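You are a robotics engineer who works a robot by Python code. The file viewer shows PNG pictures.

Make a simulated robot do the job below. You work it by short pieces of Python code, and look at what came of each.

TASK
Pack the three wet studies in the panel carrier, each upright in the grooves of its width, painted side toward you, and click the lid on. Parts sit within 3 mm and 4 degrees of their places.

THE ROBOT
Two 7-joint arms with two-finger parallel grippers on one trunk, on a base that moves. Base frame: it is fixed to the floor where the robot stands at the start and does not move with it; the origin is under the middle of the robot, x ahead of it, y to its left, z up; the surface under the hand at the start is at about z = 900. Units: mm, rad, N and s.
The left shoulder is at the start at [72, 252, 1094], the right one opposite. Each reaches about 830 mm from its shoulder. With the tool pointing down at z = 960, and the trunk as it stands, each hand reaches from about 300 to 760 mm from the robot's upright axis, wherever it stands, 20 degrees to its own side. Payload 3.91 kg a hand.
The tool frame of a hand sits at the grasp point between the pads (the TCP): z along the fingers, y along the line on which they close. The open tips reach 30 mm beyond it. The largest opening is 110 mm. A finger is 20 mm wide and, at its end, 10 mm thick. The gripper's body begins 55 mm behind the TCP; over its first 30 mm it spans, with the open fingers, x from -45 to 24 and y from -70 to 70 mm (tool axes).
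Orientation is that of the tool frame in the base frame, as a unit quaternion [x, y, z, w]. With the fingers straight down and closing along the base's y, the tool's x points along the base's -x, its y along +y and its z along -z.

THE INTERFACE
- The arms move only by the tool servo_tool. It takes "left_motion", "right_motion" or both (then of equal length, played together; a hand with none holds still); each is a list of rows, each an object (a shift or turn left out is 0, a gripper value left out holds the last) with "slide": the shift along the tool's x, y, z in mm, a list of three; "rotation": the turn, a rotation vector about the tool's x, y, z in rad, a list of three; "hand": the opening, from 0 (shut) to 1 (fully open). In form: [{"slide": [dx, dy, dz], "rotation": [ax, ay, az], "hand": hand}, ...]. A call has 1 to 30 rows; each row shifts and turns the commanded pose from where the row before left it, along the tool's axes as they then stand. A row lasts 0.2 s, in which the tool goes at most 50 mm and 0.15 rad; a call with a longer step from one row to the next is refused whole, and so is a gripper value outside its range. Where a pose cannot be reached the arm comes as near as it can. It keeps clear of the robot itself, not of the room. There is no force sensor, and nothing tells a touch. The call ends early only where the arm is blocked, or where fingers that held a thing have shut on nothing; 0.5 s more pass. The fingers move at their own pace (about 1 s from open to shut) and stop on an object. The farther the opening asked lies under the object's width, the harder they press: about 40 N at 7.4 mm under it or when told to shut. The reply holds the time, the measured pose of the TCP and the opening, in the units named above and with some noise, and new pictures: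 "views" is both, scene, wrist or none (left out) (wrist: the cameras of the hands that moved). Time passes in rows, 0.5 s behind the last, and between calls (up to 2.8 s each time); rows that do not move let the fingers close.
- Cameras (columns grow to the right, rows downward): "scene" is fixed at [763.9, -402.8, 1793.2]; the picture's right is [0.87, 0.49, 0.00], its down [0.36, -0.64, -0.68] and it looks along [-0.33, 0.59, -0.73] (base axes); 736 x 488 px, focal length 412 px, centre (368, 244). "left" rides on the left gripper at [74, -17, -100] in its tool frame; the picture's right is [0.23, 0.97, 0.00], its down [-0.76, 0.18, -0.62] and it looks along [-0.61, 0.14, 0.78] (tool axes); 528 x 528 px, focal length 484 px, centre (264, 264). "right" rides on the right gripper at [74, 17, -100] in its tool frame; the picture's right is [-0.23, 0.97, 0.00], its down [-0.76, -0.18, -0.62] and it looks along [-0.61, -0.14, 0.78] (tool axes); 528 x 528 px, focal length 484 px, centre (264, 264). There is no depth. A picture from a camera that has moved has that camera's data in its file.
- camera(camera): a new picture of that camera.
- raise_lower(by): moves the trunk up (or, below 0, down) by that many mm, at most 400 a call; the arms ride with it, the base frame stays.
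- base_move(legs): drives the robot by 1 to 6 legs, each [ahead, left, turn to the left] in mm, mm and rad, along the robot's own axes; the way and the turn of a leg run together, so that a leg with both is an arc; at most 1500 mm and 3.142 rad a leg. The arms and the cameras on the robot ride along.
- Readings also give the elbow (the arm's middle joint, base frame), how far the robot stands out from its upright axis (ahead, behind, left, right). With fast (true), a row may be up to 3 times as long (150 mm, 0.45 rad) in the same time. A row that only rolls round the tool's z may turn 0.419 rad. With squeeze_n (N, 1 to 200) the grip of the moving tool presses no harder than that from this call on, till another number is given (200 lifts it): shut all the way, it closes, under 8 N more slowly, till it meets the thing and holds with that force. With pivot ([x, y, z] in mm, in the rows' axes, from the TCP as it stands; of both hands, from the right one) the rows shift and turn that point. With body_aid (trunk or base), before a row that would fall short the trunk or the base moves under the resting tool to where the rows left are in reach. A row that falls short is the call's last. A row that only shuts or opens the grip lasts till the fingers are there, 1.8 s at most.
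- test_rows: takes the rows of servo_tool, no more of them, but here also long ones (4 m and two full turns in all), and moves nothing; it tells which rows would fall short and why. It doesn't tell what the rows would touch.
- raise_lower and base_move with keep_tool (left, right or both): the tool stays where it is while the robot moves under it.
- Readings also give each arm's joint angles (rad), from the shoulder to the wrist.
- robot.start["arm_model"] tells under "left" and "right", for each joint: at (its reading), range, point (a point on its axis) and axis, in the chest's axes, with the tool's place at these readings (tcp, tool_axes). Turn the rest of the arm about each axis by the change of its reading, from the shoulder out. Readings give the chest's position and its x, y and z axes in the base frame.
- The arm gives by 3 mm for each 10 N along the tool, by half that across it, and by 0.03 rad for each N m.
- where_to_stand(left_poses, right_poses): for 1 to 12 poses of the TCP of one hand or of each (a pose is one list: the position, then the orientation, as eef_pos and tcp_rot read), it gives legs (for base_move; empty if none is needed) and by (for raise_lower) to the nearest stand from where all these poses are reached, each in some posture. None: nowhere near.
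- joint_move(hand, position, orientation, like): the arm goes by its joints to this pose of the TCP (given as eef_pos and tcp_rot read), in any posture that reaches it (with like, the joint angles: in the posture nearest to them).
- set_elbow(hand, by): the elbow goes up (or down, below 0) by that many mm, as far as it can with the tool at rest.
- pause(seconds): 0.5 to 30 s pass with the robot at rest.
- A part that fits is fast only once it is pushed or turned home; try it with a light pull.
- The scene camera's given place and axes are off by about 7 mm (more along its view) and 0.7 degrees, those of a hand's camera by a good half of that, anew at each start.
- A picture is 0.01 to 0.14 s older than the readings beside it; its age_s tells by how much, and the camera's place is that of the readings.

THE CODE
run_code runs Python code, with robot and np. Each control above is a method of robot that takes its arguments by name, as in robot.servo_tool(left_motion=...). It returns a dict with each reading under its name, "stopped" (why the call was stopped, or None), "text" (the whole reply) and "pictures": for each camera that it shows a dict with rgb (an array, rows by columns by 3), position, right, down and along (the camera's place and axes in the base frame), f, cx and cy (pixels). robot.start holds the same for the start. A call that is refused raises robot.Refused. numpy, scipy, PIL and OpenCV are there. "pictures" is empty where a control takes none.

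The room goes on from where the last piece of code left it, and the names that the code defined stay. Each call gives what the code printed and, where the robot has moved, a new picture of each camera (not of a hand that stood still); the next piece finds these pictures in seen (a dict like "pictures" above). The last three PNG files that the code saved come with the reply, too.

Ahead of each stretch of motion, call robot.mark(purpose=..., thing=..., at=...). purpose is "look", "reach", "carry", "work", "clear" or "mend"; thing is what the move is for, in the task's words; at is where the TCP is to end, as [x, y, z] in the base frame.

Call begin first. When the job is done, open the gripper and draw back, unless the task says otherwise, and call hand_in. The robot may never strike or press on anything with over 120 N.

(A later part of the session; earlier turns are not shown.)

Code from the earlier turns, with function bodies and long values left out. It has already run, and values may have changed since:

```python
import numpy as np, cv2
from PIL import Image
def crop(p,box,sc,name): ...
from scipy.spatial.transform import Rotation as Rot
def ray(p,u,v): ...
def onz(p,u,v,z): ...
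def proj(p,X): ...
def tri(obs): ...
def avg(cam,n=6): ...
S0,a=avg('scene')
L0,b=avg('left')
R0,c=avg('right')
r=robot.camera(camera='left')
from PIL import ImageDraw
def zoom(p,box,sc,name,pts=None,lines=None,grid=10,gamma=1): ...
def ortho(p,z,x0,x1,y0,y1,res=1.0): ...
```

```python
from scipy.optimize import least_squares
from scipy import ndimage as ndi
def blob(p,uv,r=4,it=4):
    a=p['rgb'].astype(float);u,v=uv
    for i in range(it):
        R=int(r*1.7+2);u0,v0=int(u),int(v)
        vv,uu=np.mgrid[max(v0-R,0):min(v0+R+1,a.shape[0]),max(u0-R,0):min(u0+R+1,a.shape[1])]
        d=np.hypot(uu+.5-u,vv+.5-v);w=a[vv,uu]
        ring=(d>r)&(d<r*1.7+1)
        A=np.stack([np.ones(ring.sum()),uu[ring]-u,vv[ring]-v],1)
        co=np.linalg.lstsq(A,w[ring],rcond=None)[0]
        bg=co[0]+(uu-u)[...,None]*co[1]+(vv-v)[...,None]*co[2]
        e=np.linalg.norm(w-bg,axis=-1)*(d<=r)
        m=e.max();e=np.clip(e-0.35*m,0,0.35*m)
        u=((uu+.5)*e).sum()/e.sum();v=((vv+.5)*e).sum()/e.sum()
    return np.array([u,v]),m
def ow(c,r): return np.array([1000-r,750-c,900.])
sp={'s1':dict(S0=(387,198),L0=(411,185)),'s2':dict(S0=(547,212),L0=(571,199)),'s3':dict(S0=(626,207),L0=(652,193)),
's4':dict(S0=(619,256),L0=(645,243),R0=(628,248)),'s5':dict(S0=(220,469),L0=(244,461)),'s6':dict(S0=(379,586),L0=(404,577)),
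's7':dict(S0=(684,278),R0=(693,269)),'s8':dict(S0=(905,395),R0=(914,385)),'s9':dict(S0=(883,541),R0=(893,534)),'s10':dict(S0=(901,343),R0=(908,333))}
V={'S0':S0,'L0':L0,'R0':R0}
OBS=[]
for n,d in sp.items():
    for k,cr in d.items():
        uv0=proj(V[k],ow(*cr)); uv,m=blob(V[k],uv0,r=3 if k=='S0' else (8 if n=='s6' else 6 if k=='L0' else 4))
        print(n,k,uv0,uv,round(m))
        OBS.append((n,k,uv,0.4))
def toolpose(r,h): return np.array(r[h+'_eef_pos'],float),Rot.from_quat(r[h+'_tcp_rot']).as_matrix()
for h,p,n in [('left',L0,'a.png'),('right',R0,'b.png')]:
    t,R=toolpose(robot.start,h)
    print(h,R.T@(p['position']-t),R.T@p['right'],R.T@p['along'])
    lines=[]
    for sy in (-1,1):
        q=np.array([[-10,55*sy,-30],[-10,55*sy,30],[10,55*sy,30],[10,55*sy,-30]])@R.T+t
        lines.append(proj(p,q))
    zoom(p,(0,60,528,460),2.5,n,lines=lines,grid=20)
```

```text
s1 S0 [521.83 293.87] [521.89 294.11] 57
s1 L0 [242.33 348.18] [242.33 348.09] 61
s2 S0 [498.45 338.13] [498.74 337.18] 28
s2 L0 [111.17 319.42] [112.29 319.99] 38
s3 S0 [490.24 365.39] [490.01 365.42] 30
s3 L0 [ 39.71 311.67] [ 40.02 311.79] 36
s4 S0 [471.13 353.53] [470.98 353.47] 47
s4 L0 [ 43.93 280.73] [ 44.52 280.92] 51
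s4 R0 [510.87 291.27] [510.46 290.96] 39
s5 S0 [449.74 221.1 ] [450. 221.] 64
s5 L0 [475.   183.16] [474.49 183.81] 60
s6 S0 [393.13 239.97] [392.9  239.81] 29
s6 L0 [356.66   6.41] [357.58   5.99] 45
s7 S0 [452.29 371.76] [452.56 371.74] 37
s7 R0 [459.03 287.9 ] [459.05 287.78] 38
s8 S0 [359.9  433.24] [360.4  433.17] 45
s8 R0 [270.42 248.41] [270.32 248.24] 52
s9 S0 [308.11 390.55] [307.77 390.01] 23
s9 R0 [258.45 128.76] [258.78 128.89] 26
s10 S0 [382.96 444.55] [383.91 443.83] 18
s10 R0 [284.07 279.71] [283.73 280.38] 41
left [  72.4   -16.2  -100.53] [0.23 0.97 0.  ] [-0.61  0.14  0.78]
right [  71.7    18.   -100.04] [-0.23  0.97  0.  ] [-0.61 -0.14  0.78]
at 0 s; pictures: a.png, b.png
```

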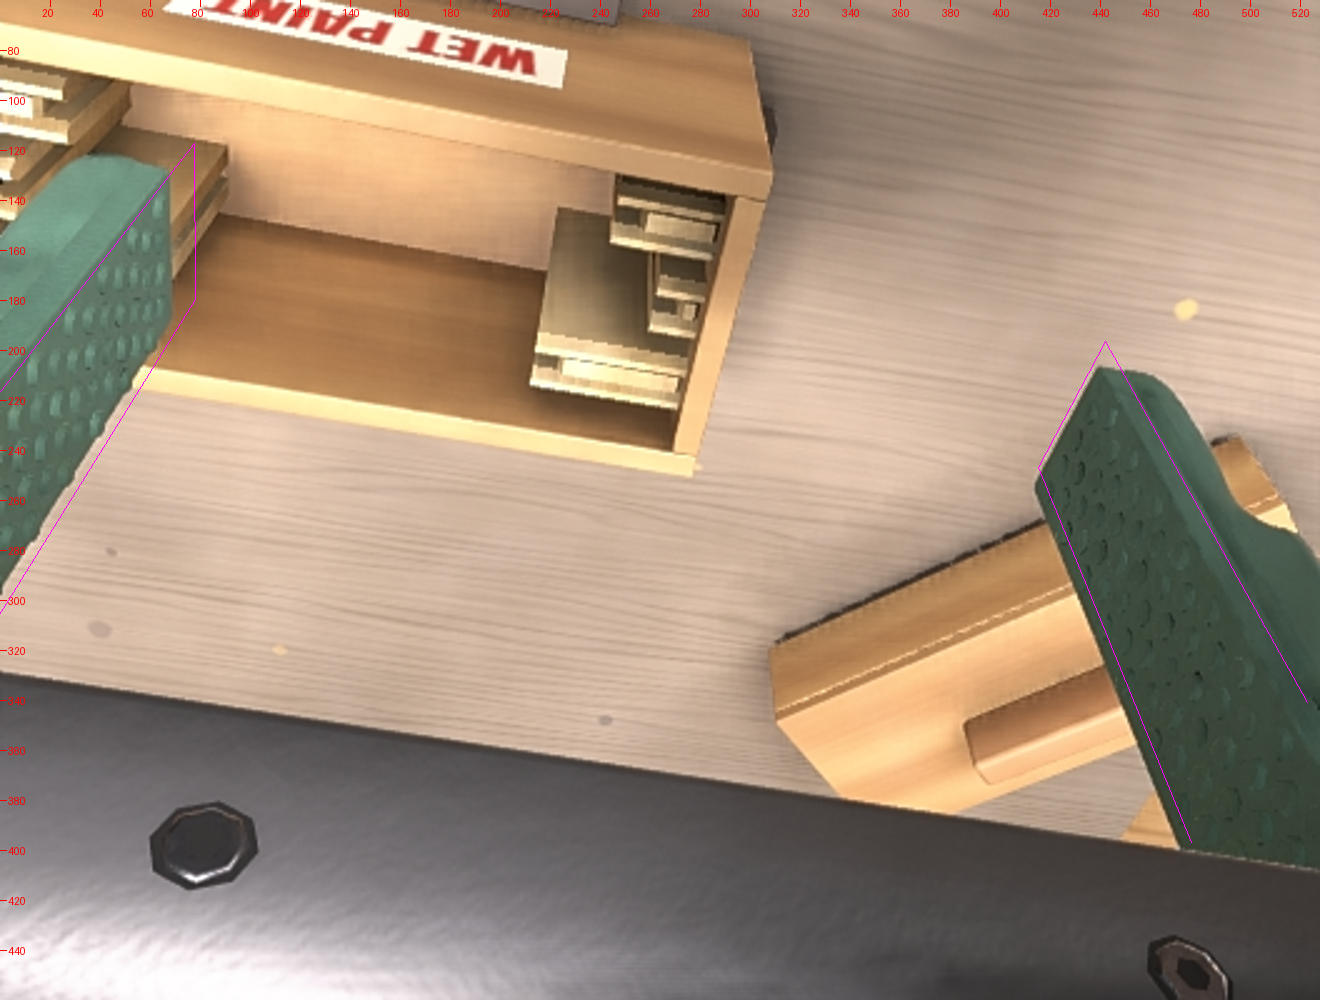

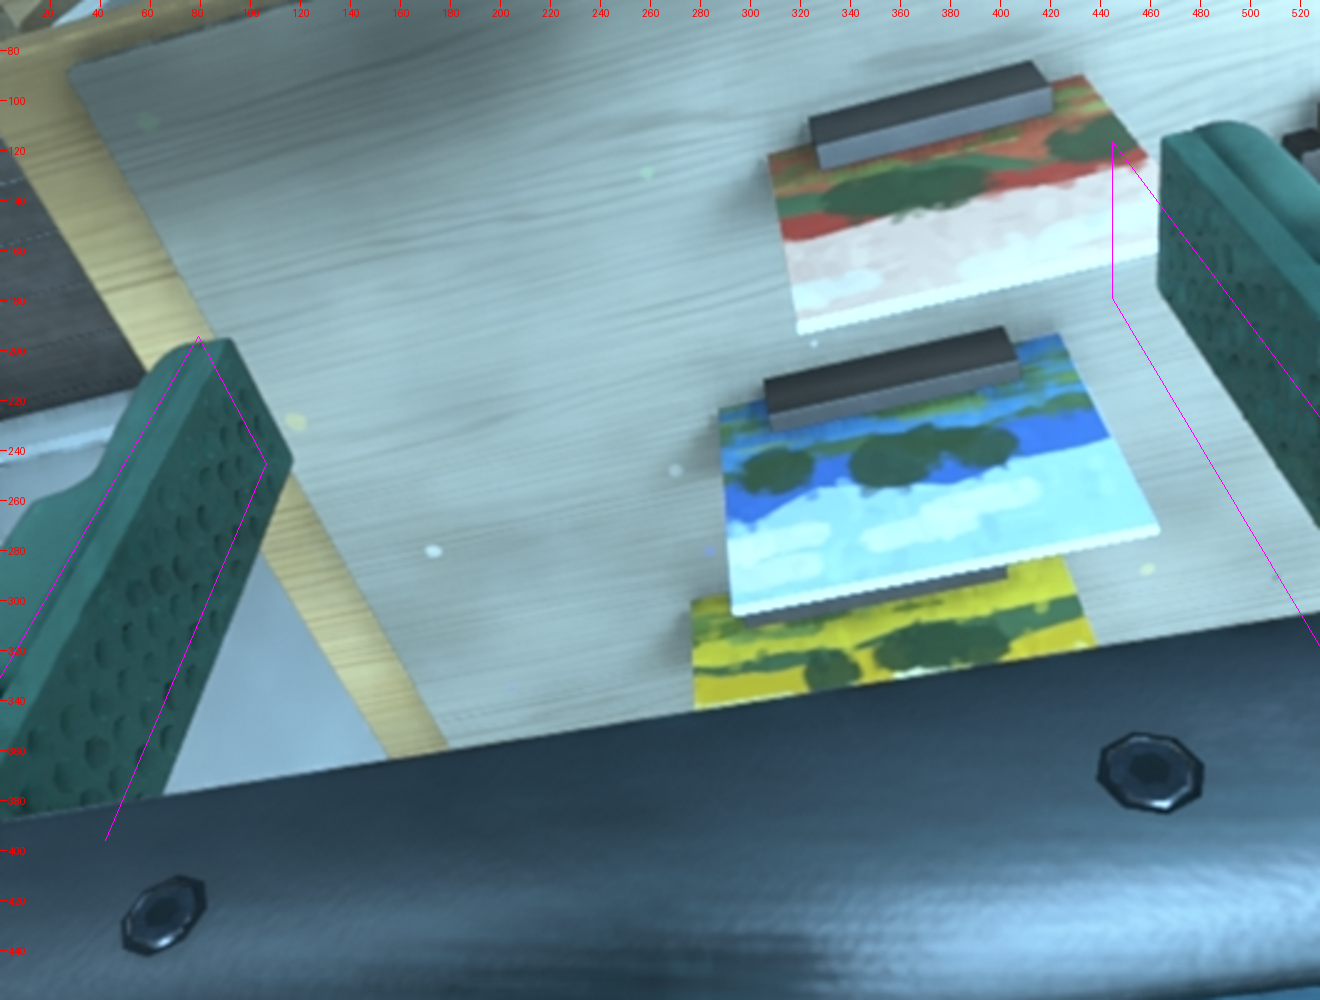

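```python
def multi(items,name,sc=10,half=18,cols=4,gamma=1):
    ims=[]
    for it in items:
        p,u,v=it[:3]
        box=(int(u)-half,int(v)-half,int(u)+half,int(v)+half)
        zoom(p,box,sc,'/tmp/t.png',pts=[(u,v)],grid=5,gamma=gamma); ims.append(Image.open('/tmp/t.png').copy())
    w=ims[0].width+4;rows=(len(ims)+cols-1)//cols
    o=Image.new('RGB',(w*cols,w*rows))
    for i,im in enumerate(ims): o.paste(im,((i%cols)*w,(i//cols)*w))
    o.save(name)
multi([(L0,67.7,127.5),(L0,68.3,186),(L0,440,206.5),(L0,414,255),(R0,464.5,115.5),(R0,463,174),(R0,92,195),(R0,117,243.5)],'a.png',sc=9,gamma=.7)
multi([(L0,81.5,398),(L0,476.5,450),(R0,460,369),(R0,65.5,426)],'b.png',sc=6,half=28,gamma=.6)
```

```text
at 0 s; pictures: a.png, t.png, b.png
```

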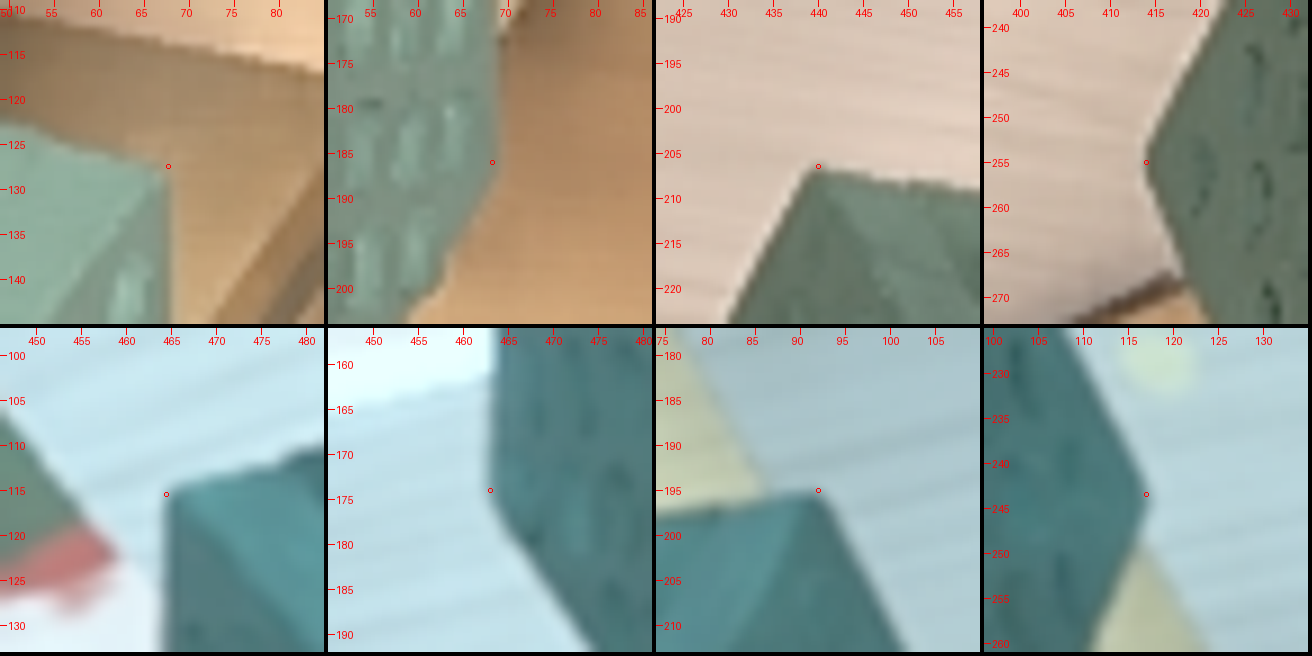

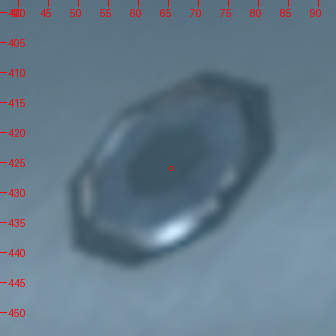

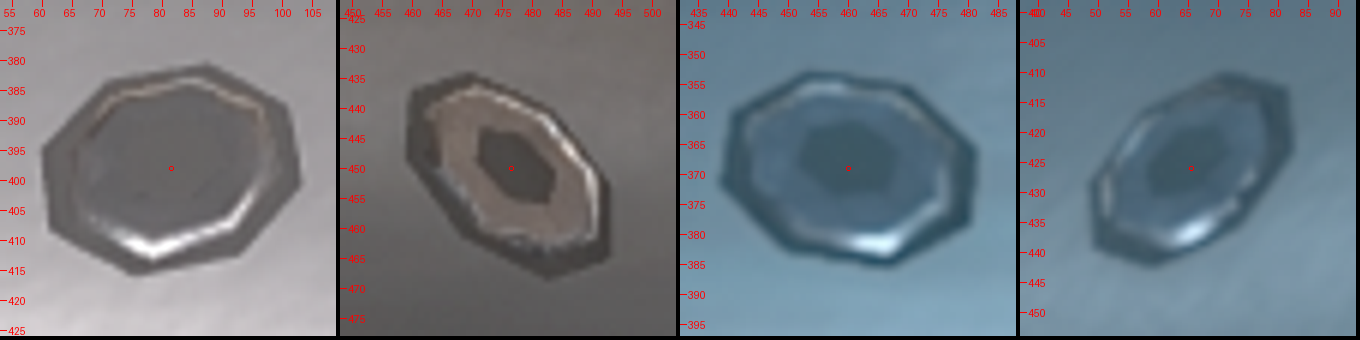

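```python
import io,os
def zoomim(p,box,sc,pts=None,lines=None,grid=10,gamma=1):
    b=io.BytesIO(); b.name='x.bmp'; zoom(p,box,sc,b,pts,lines,grid,gamma); b.seek(0); return Image.open(b).copy()
def multi(items,name,sc=10,half=18,cols=4,gamma=1):
    ims=[]
    for it in items:
        p,u,v=it[:3]
        box=(int(u)-half,int(v)-half,int(u)+half,int(v)+half)
        ims.append(zoomim(p,box,sc,pts=[(u,v)],grid=5,gamma=gamma))
    w=ims[0].width+4;rows=(len(ims)+cols-1)//cols
    o=Image.new('RGB',(w*cols,w*rows))
    for i,im in enumerate(ims): o.paste(im,((i%cols)*w,(i//cols)*w))
    o.save(name)
def Rc(p):
    M=np.stack([p['right'],p['down'],p['along']],1); U,_,Vt=np.linalg.svd(M); return U@Vt
CT={'L':np.array([73.7,-17.2,-100.2]),'R':np.array([73.7,17.2,-100.2])}
def mk(sy):
    r=np.array([-0.2275*sy,0.9738,0]); a=np.array([-0.608,-0.142*sy,0.7812]); a/=np.linalg.norm(a); r-=a*(r@a); r/=np.linalg.norm(r)
    return np.stack([r,np.cross(a,r),a],1)
CR={'L':mk(-1),'R':mk(1)}
PAR={};PRI={}
def par(n,v,sig=None):
    PAR[n]=np.atleast_1d(np.array(v,float))
    if sig is not None: PRI[n]=(PAR[n].copy(),np.ones(len(PAR[n]))*np.array(sig,float))
    elif n in PRI: del PRI[n]
par('cS',np.zeros(6),[6,6,12,.01,.01,.01]);par('cL',np.zeros(6),[3,3,5,.007,.007,.007]);par('cR',np.zeros(6),[3,3,5,.007,.007,.007])
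def cam(k,P=None):
    P=P or PAR; p=V[k]; d=P['c'+k[0]].copy()
    if 'v'+k in P: d=d+P['v'+k]
    R0_=p.get('_R')
    if R0_ is None: R0_=p['_R']=Rc(p)
    R=R0_@Rot.from_rotvec(d[3:]).as_matrix()
    return dict(position=p['position']+R0_@d[:3],right=R[:,0],down=R[:,1],along=R[:,2],f=p['f'],cx=p['cx'],cy=p['cy'],rgb=p['rgb'])
def camtool(h,P=None):
    P=P or PAR; d=P['c'+h]; R=CR[h]@Rot.from_rotvec(d[3:]).as_matrix()
    return dict(position=CT[h]+CR[h]@d[:3],right=R[:,0],down=R[:,1],along=R[:,2],f=483.8,cx=264,cy=264)
def toolof(k):
    p=V[k] if isinstance(k,str) else k[1]; h=k[0]
    R=Rc(p)@CR[h].T; return p['position']-R@CT[h],R
def frame(c,yaw,a,b,z): 
    return np.array([c[0]+a*np.cos(yaw)-b*np.sin(yaw),c[1]+a*np.sin(yaw)+b*np.cos(yaw),z])
par('zt',[900],5)
par('box',[530,210,0.035]);par('boxd',[47,108,115,8])  # half x, half y, height, wall
def B(P,a,b,z): return frame(P['box'],P['box'][2],a,b,P['zt'][0]+z)
def bc(sx,sy,top=1,inn=0): return lambda P:B(P,sx*(P['boxd'][0]-inn*P['boxd'][3]),sy*(P['boxd'][1]-inn*P['boxd'][3]),P['boxd'][2]*top)
par('p1',[470,-35,0.035,62,105]);par('p2',[585,-62,0.035,77,110]);par('p3',[700,-85,0.035,92,110]);par('pt',[2.5],1)
def pc(n,sx,sy,top): return lambda P:frame(P[n],P[n][2],sx*P['pt'][0],sy*P[n][3],P['zt'][0]+top*P[n][4])
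par('lid',[680,505,0.8]);par('lidd',[47,108,45]);par('hd',[8,40,65])
def lc(sx,sy,top=1): return lambda P:frame(P['lid'],P['lid'][2],sx*P['lidd'][0],sy*P['lidd'][1],P['zt'][0]+top*P['lidd'][2])
def hc(sx,sy,top=1): return lambda P:frame(P['lid'],P['lid'][2],sx*P['hd'][0],sy*P['hd'][1],P['zt'][0]+(P['hd'][2] if top else P['lidd'][2]))
par('fin',[9.5,55,29.5],[1,.3,1]);par('scr',[24,28,-68],[3,10,10])
O=[]  # (view, fn, uv, sigma, name)
def addspot(n,k,uv,s=0.5):
    if n not in PAR: par(n,onz(cam(k),*uv,900)[:2])
    O.append((k,(lambda P,n=n:np.r_[P[n],P['zt'][0]]),np.array(uv),s,n))
for n,k,uv,s in OBS: addspot(n,k,uv,0.4)
def ob(k,fn,uv,s=0.6,n=''): O.append((k,fn,np.array(uv,float),s,n))
def fin(sx,sy): return lambda P:P['fin']*[sx,sy,1]
def scr(sy): return lambda P:P['scr']*[1,sy,1]
for k,fn,uv in [('tL',fin(1,-1),(67.7,127.7)),('tL',fin(-1,-1),(68.9,187)),('tL',fin(1,1),(439.3,206.5)),('tL',fin(-1,1),(413.3,254.7)),
 ('tR',fin(1,1),(464.5,115)),('tR',fin(-1,1),(462.8,174.5)),('tR',fin(1,-1),(92.3,194.8)),('tR',fin(-1,-1),(117.6,243.7)),
 ('tL',scr(-1),(81.5,398.3)),('tL',scr(1),(476,451)),('tR',scr(1),(460,369.2)),('tR',scr(-1),(65.7,426.2))]: ob(k,fn,uv,1.0,'grip')
for k,fn,uv in [('S0',bc(-1,1),(410,227.8)),('S0',bc(1,1),(443.7,239.2)),('S0',bc(-1,-1),(373,283.3)),('S0',bc(1,-1),(410.5,299.7)),
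 ('S0',bc(-1,-1,0),(373.2,308.7)),('S0',bc(1,-1,0),(408,324)),('S0',bc(-1,1,1,1),(411,230.5)),('S0',bc(1,1,1,1),(439.3,240.2)),('S0',bc(-1,-1,1,1),(377.5,282.3)),('S0',bc(1,-1,1,1),(408.7,296)),
 ('L0',bc(-1,1),(309.2,128.5)),('L0',bc(1,1),(277,251)),('L0',bc(-1,1,0),(299.5,75.5)),('L0',bc(-1,-1,0),(21.8,18.8)),('L0',bc(-1,1,1,1),(294.3,138.3)),('L0',bc(1,1,1,1),(269,240.5))]: ob(k,fn,uv,0.6,'box')
for k,fn,uv in [('S0',pc('p1',0,1,1),(346,300.5)),('S0',pc('p1',0,-1,1),(316,345)),('S0',pc('p2',0,1,1),(388.2,326.3)),('S0',pc('p2',0,-1,1),(352.7,389.2)),('S0',pc('p3',0,1,1),(436,352.5)),('S0',pc('p3',0,-1,1),(397.5,438.7)),
 ('S0',pc('p3',0,-1,0),(395,461)),('S0',pc('p2',0,-1,0),(355.7,414)),
 ('R0',pc('p1',-1,-1,0),(307,121.7)),('R0',pc('p1',-1,1,0),(433.2,89.7)),('R0',pc('p1',1,-1,1),(319,194.2)),
 ('R0',pc('p2',-1,-1,0),(287.2,223.3)),('R0',pc('p2',-1,1,0),(423.5,193.2)),('R0',pc('p2',1,-1,1),(292.8,306.7)),('R0',pc('p2',1,1,1),(464,273.5)),
 ('R0',pc('p3',-1,-1,0),(276.3,300.2))]: ob(k,fn,uv,0.6,'pan')
for k,fn,uv in [('S0',lc(-1,1),(471,205)),('S0',lc(1,1),(499.7,198.7)),('S0',lc(1,-1),(538.3,248)),('S0',lc(-1,-1),(506,256.2)),
 ('S0',hc(-1,1),(495.7,210.5)),('S0',hc(-1,-1),(510,229)),('S0',hc(1,-1),(515,227.5)),('S0',hc(-1,-1,0),(508.3,235.3)),
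 ('L0',lc(-1,-1),(310.5,348)),('L0',hc(-1,-1,0),(385,349.5)),('L0',hc(-1,-1),(389,366)),('L0',hc(1,-1),(396,374))]: ob(k,fn,uv,1.0,'lid')
OL=[] # line observations (view, fnA, fnB, uvs, sigma,name)
EX=[] # extra residual fns
def resid(P,detail=False):
    C={};out=[]
    def gc(k):
        if k not in C: C[k]=camtool(k[1],P) if k[0]=='t' else cam(k,P)
        return C[k]
    for k,fn,uv,s,n in O:
        e=proj(gc(k),fn(P))-uv; out.append(e/s)
        if detail and np.abs(e/s).max()>detail: print(k,n,uv,e)
    for k,fa,fb,uvs,s,n in OL:
        c=gc(k); N=np.cross(fa(P)-c['position'],fb(P)-c['position']); l=np.array([N@c['right'],N@c['down'],N@c['along']*c['f']]); l/=np.hypot(l[0],l[1])
        e=(np.atleast_2d(uvs)-[c['cx'],c['cy']])@l[:2]+l[2]; out.append(e/s)
        if detail and np.abs(e/s).max()>detail: print(k,n,e)
    for f in EX: out.append(np.atleast_1d(f(P)))
    for n,(v,s) in PRI.items(): out.append((P[n]-v)/s)
    return np.concatenate(out)
SD={}
def solve(show=(),detail=2,only=None):
    names=list(only or PAR);ix=np.cumsum([0]+[len(PAR[n]) for n in names])
    def un(x):
        P=dict(PAR);P.update({n:x[ix[i]:ix[i+1]] for i,n in enumerate(names)});return P
    r=least_squares(lambda x:resid(un(x)),np.concatenate([PAR[n] for n in names]),loss='soft_l1',f_scale=2,x_scale='jac',max_nfev=30)
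    PAR.update(un(r.x)); sd=np.sqrt(np.diag(np.linalg.pinv(r.jac.T@r.jac,hermitian=True,rcond=1e-14)))
    SD.update({n:sd[ix[i]:ix[i+1]] for i,n in enumerate(names)})
    print('cost',r.cost,len(r.fun),len(r.x)); resid(PAR,detail)
    with np.printoptions(precision=3):
        for n in show: print(n,PAR[n],'+-',SD.get(n))
solve(['cS','cL','cR','zt','box','boxd','p1','p2','p3','pt','lid','lidd','hd','fin','scr'])
```

```text
cost 17.64288646434926 180 77
cS [ 5.     3.471  2.045 -0.007 -0.009 -0.001] +- [3.009 3.284 3.253 0.003 0.003 0.002]
cL [ 1.62  -1.219  2.997  0.003  0.003  0.   ] +- [0.367 0.712 1.054 0.003 0.002 0.002]
cR [-3.584  1.976  2.852  0.001  0.001  0.001] +- [0.298 0.701 1.055 0.003 0.002 0.002]
zt [908.544] +- [2.311]
box [529.143 215.767   0.037] +- [1.128 0.544 0.003]
boxd [ 48.159 105.206 104.717   7.898] +- [0.361 0.465 1.014 0.277]
p1 [467.697 -37.929   0.033  60.326 131.319] +- [1.124 0.573 0.007 0.372 1.497]
p2 [579.055 -64.36    0.034  75.691 131.46 ] +- [1.495 0.683 0.005 0.439 1.124]
p3 [690.416 -85.685   0.043  91.193 130.459] +- [1.998 1.679 0.008 1.193 4.199]
pt [1.746] +- [0.445]
lid [685.305 506.894   0.811] +- [2.085 2.308 0.014]
lidd [ 49.189 104.533  51.577] +- [1.371 1.668 1.624]
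hd [ 7.203 39.509 75.558] +- [0.855 1.435 1.519]
fin [ 9.429 55.033 29.506] +- [0.13  0.291 0.932]
scr [ 22.493  25.109 -62.812] +- [0.783 0.406 1.151]
at 0 s; pictures: none, as the robot has not moved
```

```python
def Rdown(yaw):
    # tool x points along base direction 'yaw' (angle from +x), z down
    x=np.array([np.cos(yaw),np.sin(yaw),0]);z=np.array([0,0,-1.]);return np.stack([x,np.cross(z,x),z],1)
def pose(p,R): return [float(v) for v in list(p)+list(Rot.from_matrix(R).as_quat())]
Y=0.036
for sgn in (1,-1):
    R=Rdown(Y+sgn*np.pi/2)
    pp=[pose(p,R) for p in [(468,-38,1045),(579,-64,1045),(690,-86,1045),(690,-86,1130),(505,215,1180),(555,216,1180),(555,216,1050),(505,215,1050)]]
    ll=[pose((685,507,990),Rdown(0.81+np.pi/2)),pose((685,507,1060),Rdown(0.81+np.pi/2)),pose((529,216,1160),Rdown(Y+np.pi/2)),pose((529,216,1085),Rdown(Y+np.pi/2))]
    for nm,kw in [('R panels',dict(right_poses=pp)),('L panels',dict(left_poses=pp)),('both',dict(right_poses=pp,left_poses=ll)),('Lall',dict(left_poses=pp+ll)),('lid',dict(left_poses=ll))]:
        try: print(sgn,nm,robot.where_to_stand(**kw)['text'])
        except Exception as e: print(e)
```

```text
1 R panels legs: [[0.0, 0.0, 1.047]]
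by: 0.0
1 L panels legs: [[0.0, 0.0, -1.047]]
by: 0.0
1 both legs: None
by: None
1 Lall legs: [[0.0, 75.0, 0.0], [0.0, 0.0, -1.047]]
by: 100.0
1 lid legs: [[0.0, 75.0, 0.0], [0.0, 0.0, -0.524]]
by: 0.0
-1 R panels legs: [[0.0, 0.0, 1.047]]
by: 0.0
-1 L panels legs: [[0.0, 0.0, -1.047]]
by: 0.0
-1 both legs: None
by: None
-1 Lall legs: [[0.0, 75.0, 0.0], [0.0, 0.0, -1.047]]
by: 100.0
-1 lid legs: [[0.0, 75.0, 0.0], [0.0, 0.0, -0.524]]
by: 0.0
at 0 s; pictures: scene
```

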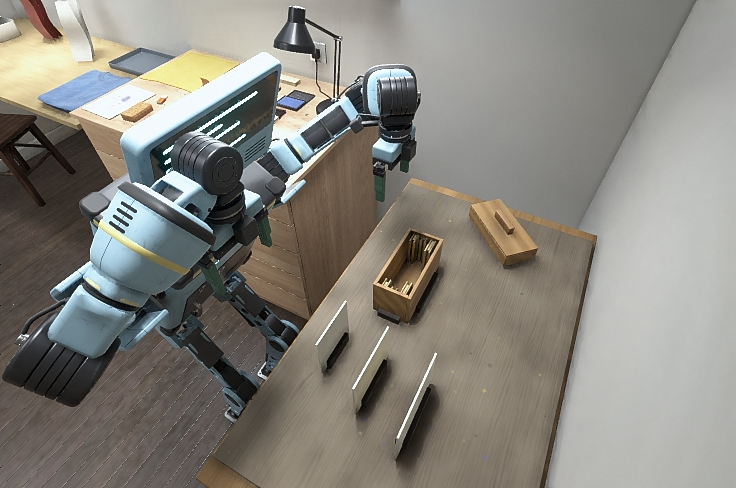

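```python
AM=robot.start['arm_model']
def fk(h,q,full=False):
    m=AM[h];R=np.eye(3);t=np.zeros(3);pts=[];axs=[]
    for i in range(7):
        a=np.array(m['axis'][i]);a=a/np.linalg.norm(a);p=np.array(m['point'][i])
        pts.append(R@p+t);axs.append(R@a)
        Ri=cv2.Rodrigues(a*(q[i]-m['at'][i]))[0]
        t=R@(p-Ri@p)+t;R=R@Ri
    T=np.array(m['tool_axes']).T
    if full: return R@np.array(m['tcp'])+t,R@T,np.array(pts),np.array(axs)
    return R@np.array(m['tcp'])+t,R@T
CP0=np.array(robot.start['chest position']);CA0=np.array(robot.start['chest axes']).T
def chest(bx,by,th,dz=0):
    Rz=Rot.from_euler('z',th).as_matrix(); return Rz@(CP0+[0,0,dz])+[bx,by,0],Rz@CA0
def ik(h,p,R,ch,q0=None,n=120):
    rg=np.array(AM[h]['range']);q=np.array(q0 if q0 is not None else AM[h]['at'],float)
    pc_=ch[1].T@(np.array(p)-ch[0]);Rc_=ch[1].T@R; mid=rg.mean(1);hw=(rg[:,1]-rg[:,0])/2
    for i in range(n):
        t,T,pts,axs=fk(h,q,True)
        e=np.r_[(pc_-t)/300,cv2.Rodrigues(Rc_@T.T)[0].ravel()]
        J=np.r_[np.cross(axs,t-pts).T/300,axs.T]
        Ji=J.T@np.linalg.inv(J@J.T+1e-3*np.eye(6))
        g=-((q-mid)/hw)**7*0.15*(i<n-15)
        dq=Ji@e+(np.eye(7)-Ji@J)@g
        dq*=min(1,0.25/np.abs(dq).max()); q=np.clip(q+dq,rg[:,0],rg[:,1])
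    return q,np.linalg.norm(e)*300,np.minimum(q-rg[:,0],rg[:,1]-q),ch[1]@pts[3]+ch[0]
for h in ('left','right'):
    t,T=fk(h,AM[h]['at']);print(CA0@t+CP0,CA0@T)
    pts=np.array(AM[h]['point']);print(np.linalg.norm(pts[3]-pts[1]),np.linalg.norm(pts[5]-pts[3]))
C=cam('S0')
print('cabinet floor corner',onz(C,308,320,0),'top corner',[onz(C,283,197,z) for z in (800,850,900,950)])
print('cab',onz(C,70,112,900),onz(C,330,107,900))
print('table corners',onz(C,411,179,905),onz(C,196,478,905),onz(C,597,236,905))
print('feet',onz(C,232,415,60),onz(C,264,372,60))
zoom(S0,(100,230,360,488),4,'a.png',grid=20,gamma=.7)
zoom(R0,(0,0,330,150),4,'b.png',grid=20,gamma=.7)
```

```text
[ 439.28  278.   1203.5 ] [[-1.  0. -0.]
 [ 0.  1. -0.]
 [-0. -0. -1.]]
334.1472878836517 308.64447184422403
[ 347.82 -110.   1262.07] [[-1. -0.  0.]
 [-0.  1. -0.]
 [-0. -0. -1.]]
334.1555925014573 308.6383968335761
cabinet floor corner [-59.83 415.5    0.  ] top corner [array([-71.29, 431.19, 800.  ]), array([-28.83, 389.11, 850.  ]), array([ 13.63, 347.04, 900.  ]), array([ 56.08, 304.96, 950.  ])]
cab [-1095.75   339.53   900.  ] [-168.44  903.33  900.  ]
table corners [340.42 630.68 905.  ] [ 376.92 -391.98  905.  ] [934.15 658.76 905.  ]
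feet [ -40.36 -140.11   60.  ] [-46.21  72.32  60.  ]
at 0 s; pictures: a.png, b.png
```

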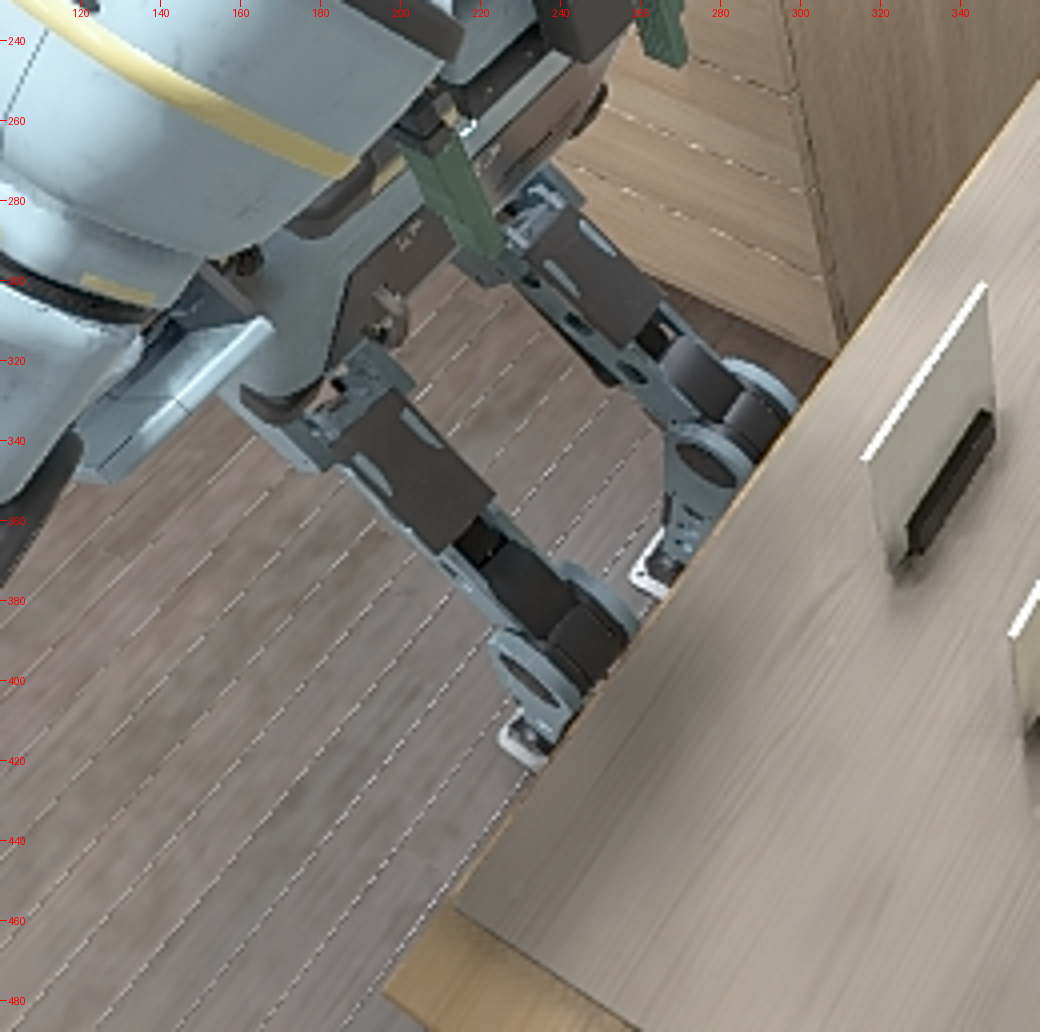

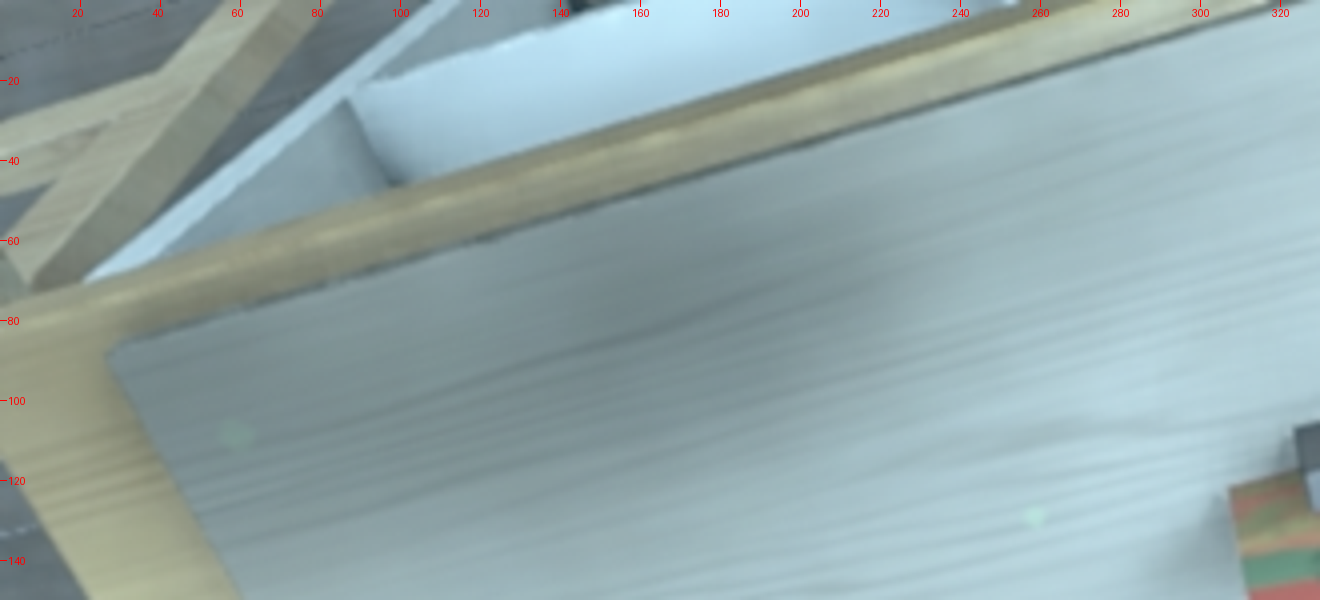

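```python
R=Rdown(np.pi)
for x in (680,720,760,800,850,900):
    r=robot.where_to_stand(left_poses=[pose((x,252,1000),R)],right_poses=[pose((x,-252,1000),R)]);print(x,r['legs'],r['by'])
for x in (640,680,720,760,800):
    r=robot.where_to_stand(left_poses=[pose((x,400,1100),R)],right_poses=[pose((x,-100,1100),R)]);print(x,r['legs'],r['by'])
o,d=ray(C,258,388)
for y in (-80,-110,-140): print(o+d*(y-o[1])/d[1])
```

```text
680 None None
720 None None
760 None None
800 None None
850 None None
900 None None
640 [[0.0, 75.0, 0.0]] 0.0
680 None None
720 None None
760 None None
800 None None
[139.52 -80.   412.72]
[ 198.27 -110.    541.23]
[ 257.02 -140.    669.75]
at 0 s; pictures: scene
```

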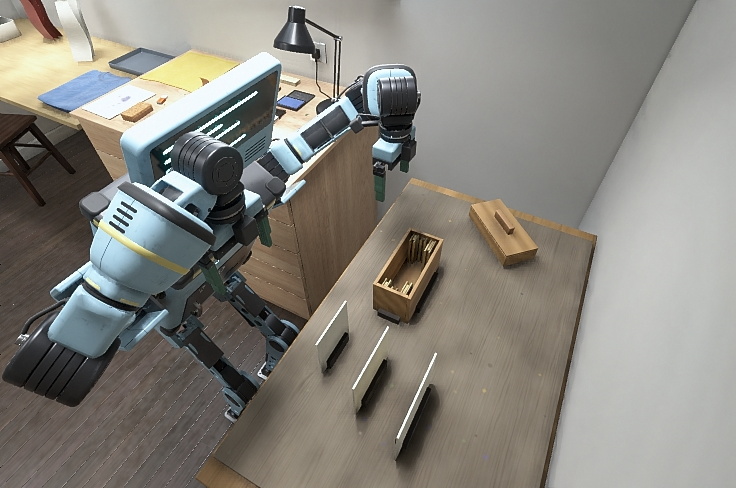

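```python
Rp=Rdown(Y+np.pi/2);Rl=Rdown(0.81+np.pi/2)
seq=[((579,-64,1150),Rp),((690,-86,1045),Rp),((690,-86,1100),Rp),((660,0,1175),Rp),((529,216,1175),Rp),((529,216,1050),Rp),((468,-38,1045),Rp),((468,-38,1175),Rp),((505,215,1175),Rp),((505,215,1050),Rp),((685,507,1050),Rl),((685,507,990),Rl),((529,216,1150),Rp)]
for st in [(0,0,-0.55),(0,0,-0.65),(15,30,-0.62)]:
    ch=chest(*st);q=None;print(st)
    for p,R in seq:
        q,e,m,el=ik('left',p,R,ch,q);print('  ',p,'err %.1f'%e,q,'minmargin %.2f j%d'%(m.min(),m.argmin()+1),el.round())
```

```text
(0, 0, -0.55)
   (579, -64, 1150) err 0.0 [ 2.66  0.69 -1.68  1.46  1.98 -1.87 -0.17] minmargin 0.14 j6 [ 492.  214. 1239.]
   (690, -86, 1045) err 0.0 [ 2.42  0.57 -1.73  1.08  1.8  -1.72 -0.48] minmargin 0.29 j6 [ 515.  163. 1184.]
   (690, -86, 1100) err 0.0 [ 2.52  0.51 -1.76  0.96  1.86 -1.8  -0.54] minmargin 0.21 j6 [ 504.  148. 1213.]
   (660, 0, 1175) err 0.0 [ 2.71  0.71 -1.78  1.16  1.92 -1.94 -0.52] minmargin 0.07 j6 [ 487.  226. 1246.]
   (529, 216, 1175) err 77.2 [ 2.97  1.37 -1.7   1.84  2.01 -2.01 -0.37] minmargin 0.00 j1 [ 415.  418. 1164.]
   (529, 216, 1050) err 0.0 [ 1.95  1.6  -0.94  2.11  1.84 -1.98 -0.42] minmargin 0.03 j6 [ 381.  454. 1110.]
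   (468, -38, 1045) err 0.0 [ 2.48  0.87 -1.57  2.08  1.93 -1.71  0.25] minmargin 0.30 j6 [ 504.  264. 1183.]
   (468, -38, 1175) err 0.0 [ 2.71  0.77 -1.5   1.81  2.14 -1.92  0.18] minmargin 0.09 j6 [ 484.  246. 1245.]
   (505, 215, 1175) err 85.3 [ 2.97  1.39 -1.65  1.92  2.08 -2.01 -0.28] minmargin 0.00 j1 [ 411.  422. 1160.]
   (505, 215, 1050) err 0.0 [ 1.66  1.67 -0.66  2.19  1.9  -1.93 -0.38] minmargin 0.08 j6 [ 364.  463. 1122.]
   (685, 507, 1050) err 2.7 [ 2.34  1.48 -1.22  0.83  1.16 -2.01 -0.94] minmargin 0.00 j6 [ 412.  429. 1119.]
   (685, 507, 990) err 0.0 [ 1.99  1.57 -1.13  0.94  1.37 -1.84 -0.87] minmargin 0.17 j6 [ 392.  446. 1104.]
   (529, 216, 1150) err 73.7 [ 2.91  1.42 -1.64  1.91  1.99 -2.01 -0.37] minmargin 0.00 j6 [ 411.  425. 1150.]
(0, 0, -0.65)
   (579, -64, 1150) err 0.0 [ 2.68  0.84 -1.67  1.57  1.97 -1.91 -0.11] minmargin 0.10 j6 [ 511.  215. 1227.]
   (690, -86, 1045) err 0.0 [ 2.44  0.76 -1.73  1.24  1.78 -1.73 -0.41] minmargin 0.27 j6 [ 533.  174. 1179.]
   (690, -86, 1100) err 0.0 [ 2.55  0.7  -1.76  1.13  1.84 -1.81 -0.46] minmargin 0.19 j6 [ 524.  161. 1209.]
   (660, 0, 1175) err 0.0 [ 2.75  0.88 -1.76  1.29  1.89 -1.99 -0.45] minmargin 0.02 j6 [ 505.  232. 1232.]
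   (529, 216, 1175) err 147.1 [ 2.88  1.47 -1.42  1.86  2.03 -2.01 -0.29] minmargin 0.00 j6 [ 441.  394. 1141.]
   (529, 216, 1050) err 0.0 [ 1.22  2.14 -0.53  2.16  2.06 -1.53 -0.64] minmargin 0.35 j4 [ 317.  440. 1238.]
   (468, -38, 1045) err 0.0 [-0.15  2.2   0.99  2.17  2.08 -1.47  0.17] minmargin 0.34 j4 [ 482.  270. 1253.]
   (468, -38, 1175) err 0.0 [ 0.04  2.31  1.06  1.9   2.32 -1.71  0.05] minmargin 0.26 j2 [ 449.  264. 1303.]
   (505, 215, 1175) err 0.0 [ 1.13  2.28 -0.2   1.97  2.31 -1.77 -0.7 ] minmargin 0.24 j6 [ 289.  420. 1285.]
   (505, 215, 1050) err 0.0 [ 1.3   2.17 -0.56  2.24  2.08 -1.53 -0.6 ] minmargin 0.27 j4 [ 300.  446. 1237.]
   (685, 507, 1050) err 0.0 [ 0.82  1.97 -0.59  0.85  2.02 -1.63 -0.99] minmargin 0.38 j6 [ 393.  413. 1209.]
   (685, 507, 990) err 0.0 [ 1.02  1.9  -0.78  0.96  1.96 -1.53 -0.93] minmargin 0.48 j6 [ 387.  427. 1182.]
   (529, 216, 1150) err 0.0 [ 1.09  2.24 -0.24  1.96  2.25 -1.71 -0.72] minmargin 0.30 j6 [ 305.  419. 1279.]
(15, 30, -0.62)
   (579, -64, 1150) err 0.0 [ 2.66  0.72 -1.66  1.52  1.99 -1.87 -0.07] minmargin 0.14 j6 [ 521.  221. 1237.]
   (690, -86, 1045) err 0.0 [ 2.43  0.64 -1.72  1.18  1.8  -1.72 -0.38] minmargin 0.29 j6 [ 542.  180. 1184.]
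code9:26: RuntimeWarning: divide by zero encountered in scalar divide
  dq*=min(1,0.25/np.abs(dq).max()); q=np.clip(q+dq,rg[:,0],rg[:,1])
   (690, -86, 1100) err 0.0 [ 2.53  0.59 -1.75  1.07  1.86 -1.8  -0.43] minmargin 0.21 j6 [ 531.  167. 1213.]
   (660, 0, 1175) err 0.0 [ 2.73  0.78 -1.76  1.27  1.93 -1.95 -0.4 ] minmargin 0.06 j6 [ 516.  244. 1242.]
   (529, 216, 1175) err 95.0 [ 2.97  1.41 -1.62  1.93  2.09 -2.01 -0.2 ] minmargin 0.00 j1 [ 452.  426. 1157.]
   (529, 216, 1050) err 0.0 [ 1.3   1.84 -0.39  2.21  1.97 -1.77 -0.39] minmargin 0.24 j6 [ 381.  477. 1169.]
   (468, -38, 1045) err 0.0 [ 2.48  0.87 -1.55  2.11  1.94 -1.71  0.35] minmargin 0.30 j6 [ 536.  258. 1183.]
   (468, -38, 1175) err 0.0 [ 2.71  0.77 -1.48  1.85  2.16 -1.92  0.29] minmargin 0.09 j6 [ 515.  242. 1245.]
   (505, 215, 1175) err 104.3 [ 2.97  1.42 -1.54  1.99  2.17 -2.01 -0.11] minmargin 0.00 j1 [ 450.  429. 1156.]
   (505, 215, 1050) err 0.0 [ 1.2   2.03 -0.37  2.29  2.07 -1.59 -0.43] minmargin 0.23 j4 [ 344.  478. 1220.]
   (685, 507, 1050) err 0.0 [ 0.89  2.01 -0.61  1.09  2.03 -1.59 -0.83] minmargin 0.42 j6 [ 381.  458. 1222.]
   (685, 507, 990) err 0.0 [ 1.05  1.94 -0.79  1.17  1.96 -1.49 -0.79] minmargin 0.52 j6 [ 379.  471. 1193.]
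   (529, 216, 1150) err 0.0 [ 0.97  2.2  -0.06  2.01  2.28 -1.69 -0.6 ] minmargin 0.32 j6 [ 331.  446. 1284.]
at 0 s; pictures: none, as the robot has not moved
```

```python
def chest2(bx,by,th,dz,pitch,cx):
    Rz=Rot.from_euler('z',th).as_matrix(); return Rz@np.array([cx,0,1104.6+dz])+[bx,by,0],Rz@Rot.from_euler('y',pitch).as_matrix()
for st in [(0,0,-0.62,120,0.52,54),(0,0,-0.62,120,0.15,10),(0,0,-0.62,120,0.15,-30),(0,0,-0.8,120,0.15,-30)]:
    ch=chest2(*st);q=np.array(AM['left']['at'])-[0.52-st[4],0,0,0,0,0,0];print(st)
    for p,R in seq:
        q,e,m,el=ik('left',p,R,ch,q,60);print('  ',p,'err %.1f'%e,q,'minmargin %.2f j%d'%(m.min(),m.argmin()+1),el.round())
```

```text
(0, 0, -0.62, 120, 0.52, 54)
   (579, -64, 1150) err 0.0 [ 2.44  0.9  -1.66  1.75  1.82 -1.71 -0.06] minmargin 0.30 j6 [ 522.  235. 1290.]
   (690, -86, 1045) err 0.0 [ 2.19  0.76 -1.67  1.3   1.65 -1.56 -0.38] minmargin 0.45 j6 [ 537.  182. 1237.]
   (690, -86, 1100) err 0.0 [ 2.3   0.75 -1.69  1.27  1.71 -1.64 -0.4 ] minmargin 0.37 j6 [ 534.  179. 1265.]
   (660, 0, 1175) err 0.0 [ 2.49  0.98 -1.7   1.51  1.78 -1.79 -0.37] minmargin 0.22 j6 [ 514.  262. 1293.]
   (529, 216, 1175) err 0.0 [ 1.82  1.76 -0.82  2.14  1.89 -1.94 -0.45] minmargin 0.06 j6 [ 371.  452. 1245.]
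   (529, 216, 1050) err 0.0 [ 1.52  1.89 -1.03  2.25  1.7  -1.46 -0.51] minmargin 0.26 j4 [ 345.  462. 1271.]
   (468, -38, 1045) err 0.0 [ 2.08  1.02 -1.49  2.24  1.61 -1.63  0.31] minmargin 0.27 j4 [ 523.  265. 1215.]
   (468, -38, 1175) err 0.0 [ 2.49  0.97 -1.54  2.13  1.96 -1.75  0.28] minmargin 0.25 j6 [ 513.  260. 1298.]
   (505, 215, 1175) err 0.0 [ 1.65  1.85 -0.68  2.22  1.96 -1.86 -0.44] minmargin 0.15 j6 [ 347.  461. 1267.]
   (505, 215, 1050) err 0.0 [ 1.44  1.96 -0.98  2.34  1.72 -1.39 -0.48] minmargin 0.17 j4 [ 330.  464. 1291.]
   (685, 507, 1050) err 0.0 [ 1.29  1.77 -0.96  1.    1.79 -1.5  -0.88] minmargin 0.51 j6 [ 384.  443. 1256.]
   (685, 507, 990) err 0.0 [ 1.3   1.73 -1.15  0.99  1.87 -1.34 -0.89] minmargin 0.67 j6 [ 390.  440. 1242.]
   (529, 216, 1150) err 0.0 [ 1.16  2.08 -0.51  2.17  2.01 -1.5  -0.61] minmargin 0.34 j4 [ 323.  445. 1350.]
(0, 0, -0.62, 120, 0.15, 10)
   (579, -64, 1150) err 0.0 [ 2.1   0.81 -1.78  1.58  1.83 -1.64 -0.16] minmargin 0.36 j6 [ 490.  230. 1310.]
   (690, -86, 1045) err 0.0 [ 1.81  0.62 -1.71  1.03  1.68 -1.53 -0.52] minmargin 0.47 j6 [ 503.  159. 1243.]
   (690, -86, 1100) err 0.0 [ 1.91  0.61 -1.72  1.    1.73 -1.62 -0.53] minmargin 0.39 j6 [ 500.  156. 1271.]
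   (660, 0, 1175) err 0.0 [ 2.15  0.86 -1.82  1.32  1.82 -1.71 -0.48] minmargin 0.29 j6 [ 486.  250. 1314.]
   (529, 216, 1175) err 0.0 [ 2.05  1.6  -1.43  2.04  1.79 -2.   -0.43] minmargin 0.01 j6 [ 378.  450. 1232.]
   (529, 216, 1050) err 0.0 [ 1.65  1.71 -1.45  2.14  1.61 -1.61 -0.48] minmargin 0.37 j4 [ 352.  468. 1227.]
   (468, -38, 1045) err 0.0 [ 1.82  0.96 -1.65  2.09  1.62 -1.55  0.22] minmargin 0.42 j4 [ 494.  269. 1241.]
   (468, -38, 1175) err 0.0 [ 2.22  0.91 -1.73  1.99  1.94 -1.66  0.16] minmargin 0.35 j6 [ 478.  268. 1326.]
   (505, 215, 1175) err 0.0 [ 1.96  1.64 -1.31  2.12  1.83 -2.   -0.37] minmargin 0.01 j6 [ 368.  457. 1231.]
   (505, 215, 1050) err 0.0 [ 1.56  1.75 -1.36  2.23  1.62 -1.59 -0.43] minmargin 0.28 j4 [ 340.  476. 1233.]
   (685, 507, 1050) err 0.0 [ 1.49  1.59 -1.28  0.87  1.53 -1.62 -0.86] minmargin 0.38 j6 [ 383.  446. 1225.]
   (685, 507, 990) err 0.0 [ 1.33  1.58 -1.36  0.86  1.69 -1.44 -0.87] minmargin 0.57 j6 [ 385.  444. 1218.]
   (529, 216, 1150) err 0.0 [ 1.23  1.67 -0.73  2.07  1.79 -1.85 -0.46] minmargin 0.15 j6 [ 363.  460. 1248.]
(0, 0, -0.62, 120, 0.15, -30)
   (579, -64, 1150) err 0.0 [ 2.07  0.71 -1.78  1.37  1.82 -1.65 -0.27] minmargin 0.36 j6 [ 460.  219. 1309.]
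   (690, -86, 1045) err 0.0 [ 1.77  0.43 -1.67  0.63  1.66 -1.56 -0.71] minmargin 0.45 j6 [ 459.  119. 1235.]
   (690, -86, 1100) err 0.0 [ 1.86  0.4  -1.66  0.58  1.67 -1.65 -0.74] minmargin 0.35 j6 [ 455.  112. 1262.]
   (660, 0, 1175) err 0.0 [ 2.1   0.73 -1.81  1.07  1.81 -1.72 -0.59] minmargin 0.29 j6 [ 459.  228. 1313.]
   (529, 216, 1175) err 0.0 [ 2.2   1.5  -1.63  1.92  1.76 -1.95 -0.46] minmargin 0.05 j6 [ 369.  451. 1245.]
   (529, 216, 1050) err 0.0 [ 1.8   1.59 -1.59  2.02  1.6  -1.62 -0.48] minmargin 0.38 j6 [ 352.  468. 1223.]
   (468, -38, 1045) err 0.0 [ 1.85  0.89 -1.69  1.93  1.64 -1.52  0.13] minmargin 0.49 j6 [ 466.  270. 1248.]
   (468, -38, 1175) err 0.0 [ 2.2   0.84 -1.76  1.83  1.92 -1.65  0.07] minmargin 0.35 j6 [ 449.  268. 1329.]
   (505, 215, 1175) err 0.0 [ 2.16  1.53 -1.56  2.01  1.79 -1.97 -0.39] minmargin 0.04 j6 [ 362.  458. 1240.]
   (505, 215, 1050) err 0.0 [ 1.76  1.63 -1.55  2.11  1.6  -1.62 -0.43] minmargin 0.38 j6 [ 341.  476. 1223.]
   (685, 507, 1050) err 0.0 [ 1.74  1.45 -1.5   0.7   1.51 -1.63 -0.9 ] minmargin 0.38 j6 [ 385.  436. 1225.]
   (685, 507, 990) err 0.0 [ 1.5   1.44 -1.48  0.68  1.65 -1.47 -0.9 ] minmargin 0.54 j6 [ 386.  434. 1208.]
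   (529, 216, 1150) err 0.0 [ 1.79  1.52 -1.27  1.95  1.72 -1.91 -0.46] minmargin 0.10 j6 [ 366.  455. 1234.]
(0, 0, -0.8, 120, 0.15, -30)
   (579, -64, 1150) err 0.0 [ 2.13  1.   -1.79  1.6   1.79 -1.69 -0.14] minmargin 0.32 j6 [ 496.  230. 1297.]
   (690, -86, 1045) err 0.0 [ 1.82  0.83 -1.71  1.06  1.66 -1.54 -0.5 ] minmargin 0.47 j6 [ 507.  162. 1241.]
   (690, -86, 1100) err 0.0 [ 1.92  0.81 -1.73  1.03  1.7  -1.63 -0.52] minmargin 0.38 j6 [ 504.  159. 1268.]
   (660, 0, 1175) err 0.0 [ 2.19  1.05 -1.84  1.34  1.76 -1.76 -0.46] minmargin 0.24 j6 [ 491.  250. 1300.]
   (529, 216, 1175) err 0.0 [ 1.36  1.87 -0.83  2.05  1.86 -1.86 -0.48] minmargin 0.14 j6 [ 361.  456. 1268.]
   (529, 216, 1050) err 0.0 [ 1.14  1.96 -1.1   2.15  1.71 -1.4  -0.51] minmargin 0.36 j4 [ 347.  460. 1289.]
   (468, -38, 1045) err 0.0 [ 1.61  1.15 -1.39  2.11  1.57 -1.66  0.23] minmargin 0.35 j6 [ 496.  268. 1208.]
   (468, -38, 1175) err 0.0 [ 2.21  1.09 -1.71  2.01  1.9  -1.74  0.19] minmargin 0.26 j6 [ 488.  264. 1303.]
   (505, 215, 1175) err 0.0 [ 1.24  1.97 -0.75  2.13  1.93 -1.78 -0.46] minmargin 0.23 j6 [ 339.  465. 1292.]
   (505, 215, 1050) err 0.0 [ 1.1   2.02 -1.08  2.24  1.72 -1.35 -0.47] minmargin 0.27 j4 [ 334.  464. 1303.]
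   (685, 507, 1050) err 0.0 [ 1.05  1.82 -1.19  0.87  1.87 -1.46 -0.89] minmargin 0.54 j6 [ 385.  438. 1264.]
   (685, 507, 990) err 0.0 [ 1.14  1.77 -1.44  0.86  1.95 -1.32 -0.91] minmargin 0.69 j6 [ 392.  435. 1245.]
   (529, 216, 1150) err 0.0 [ 0.9   2.09 -0.67  2.08  1.97 -1.51 -0.58] minmargin 0.43 j4 [ 329.  451. 1347.]
at 0 s; pictures: none, as the robot has not moved
```

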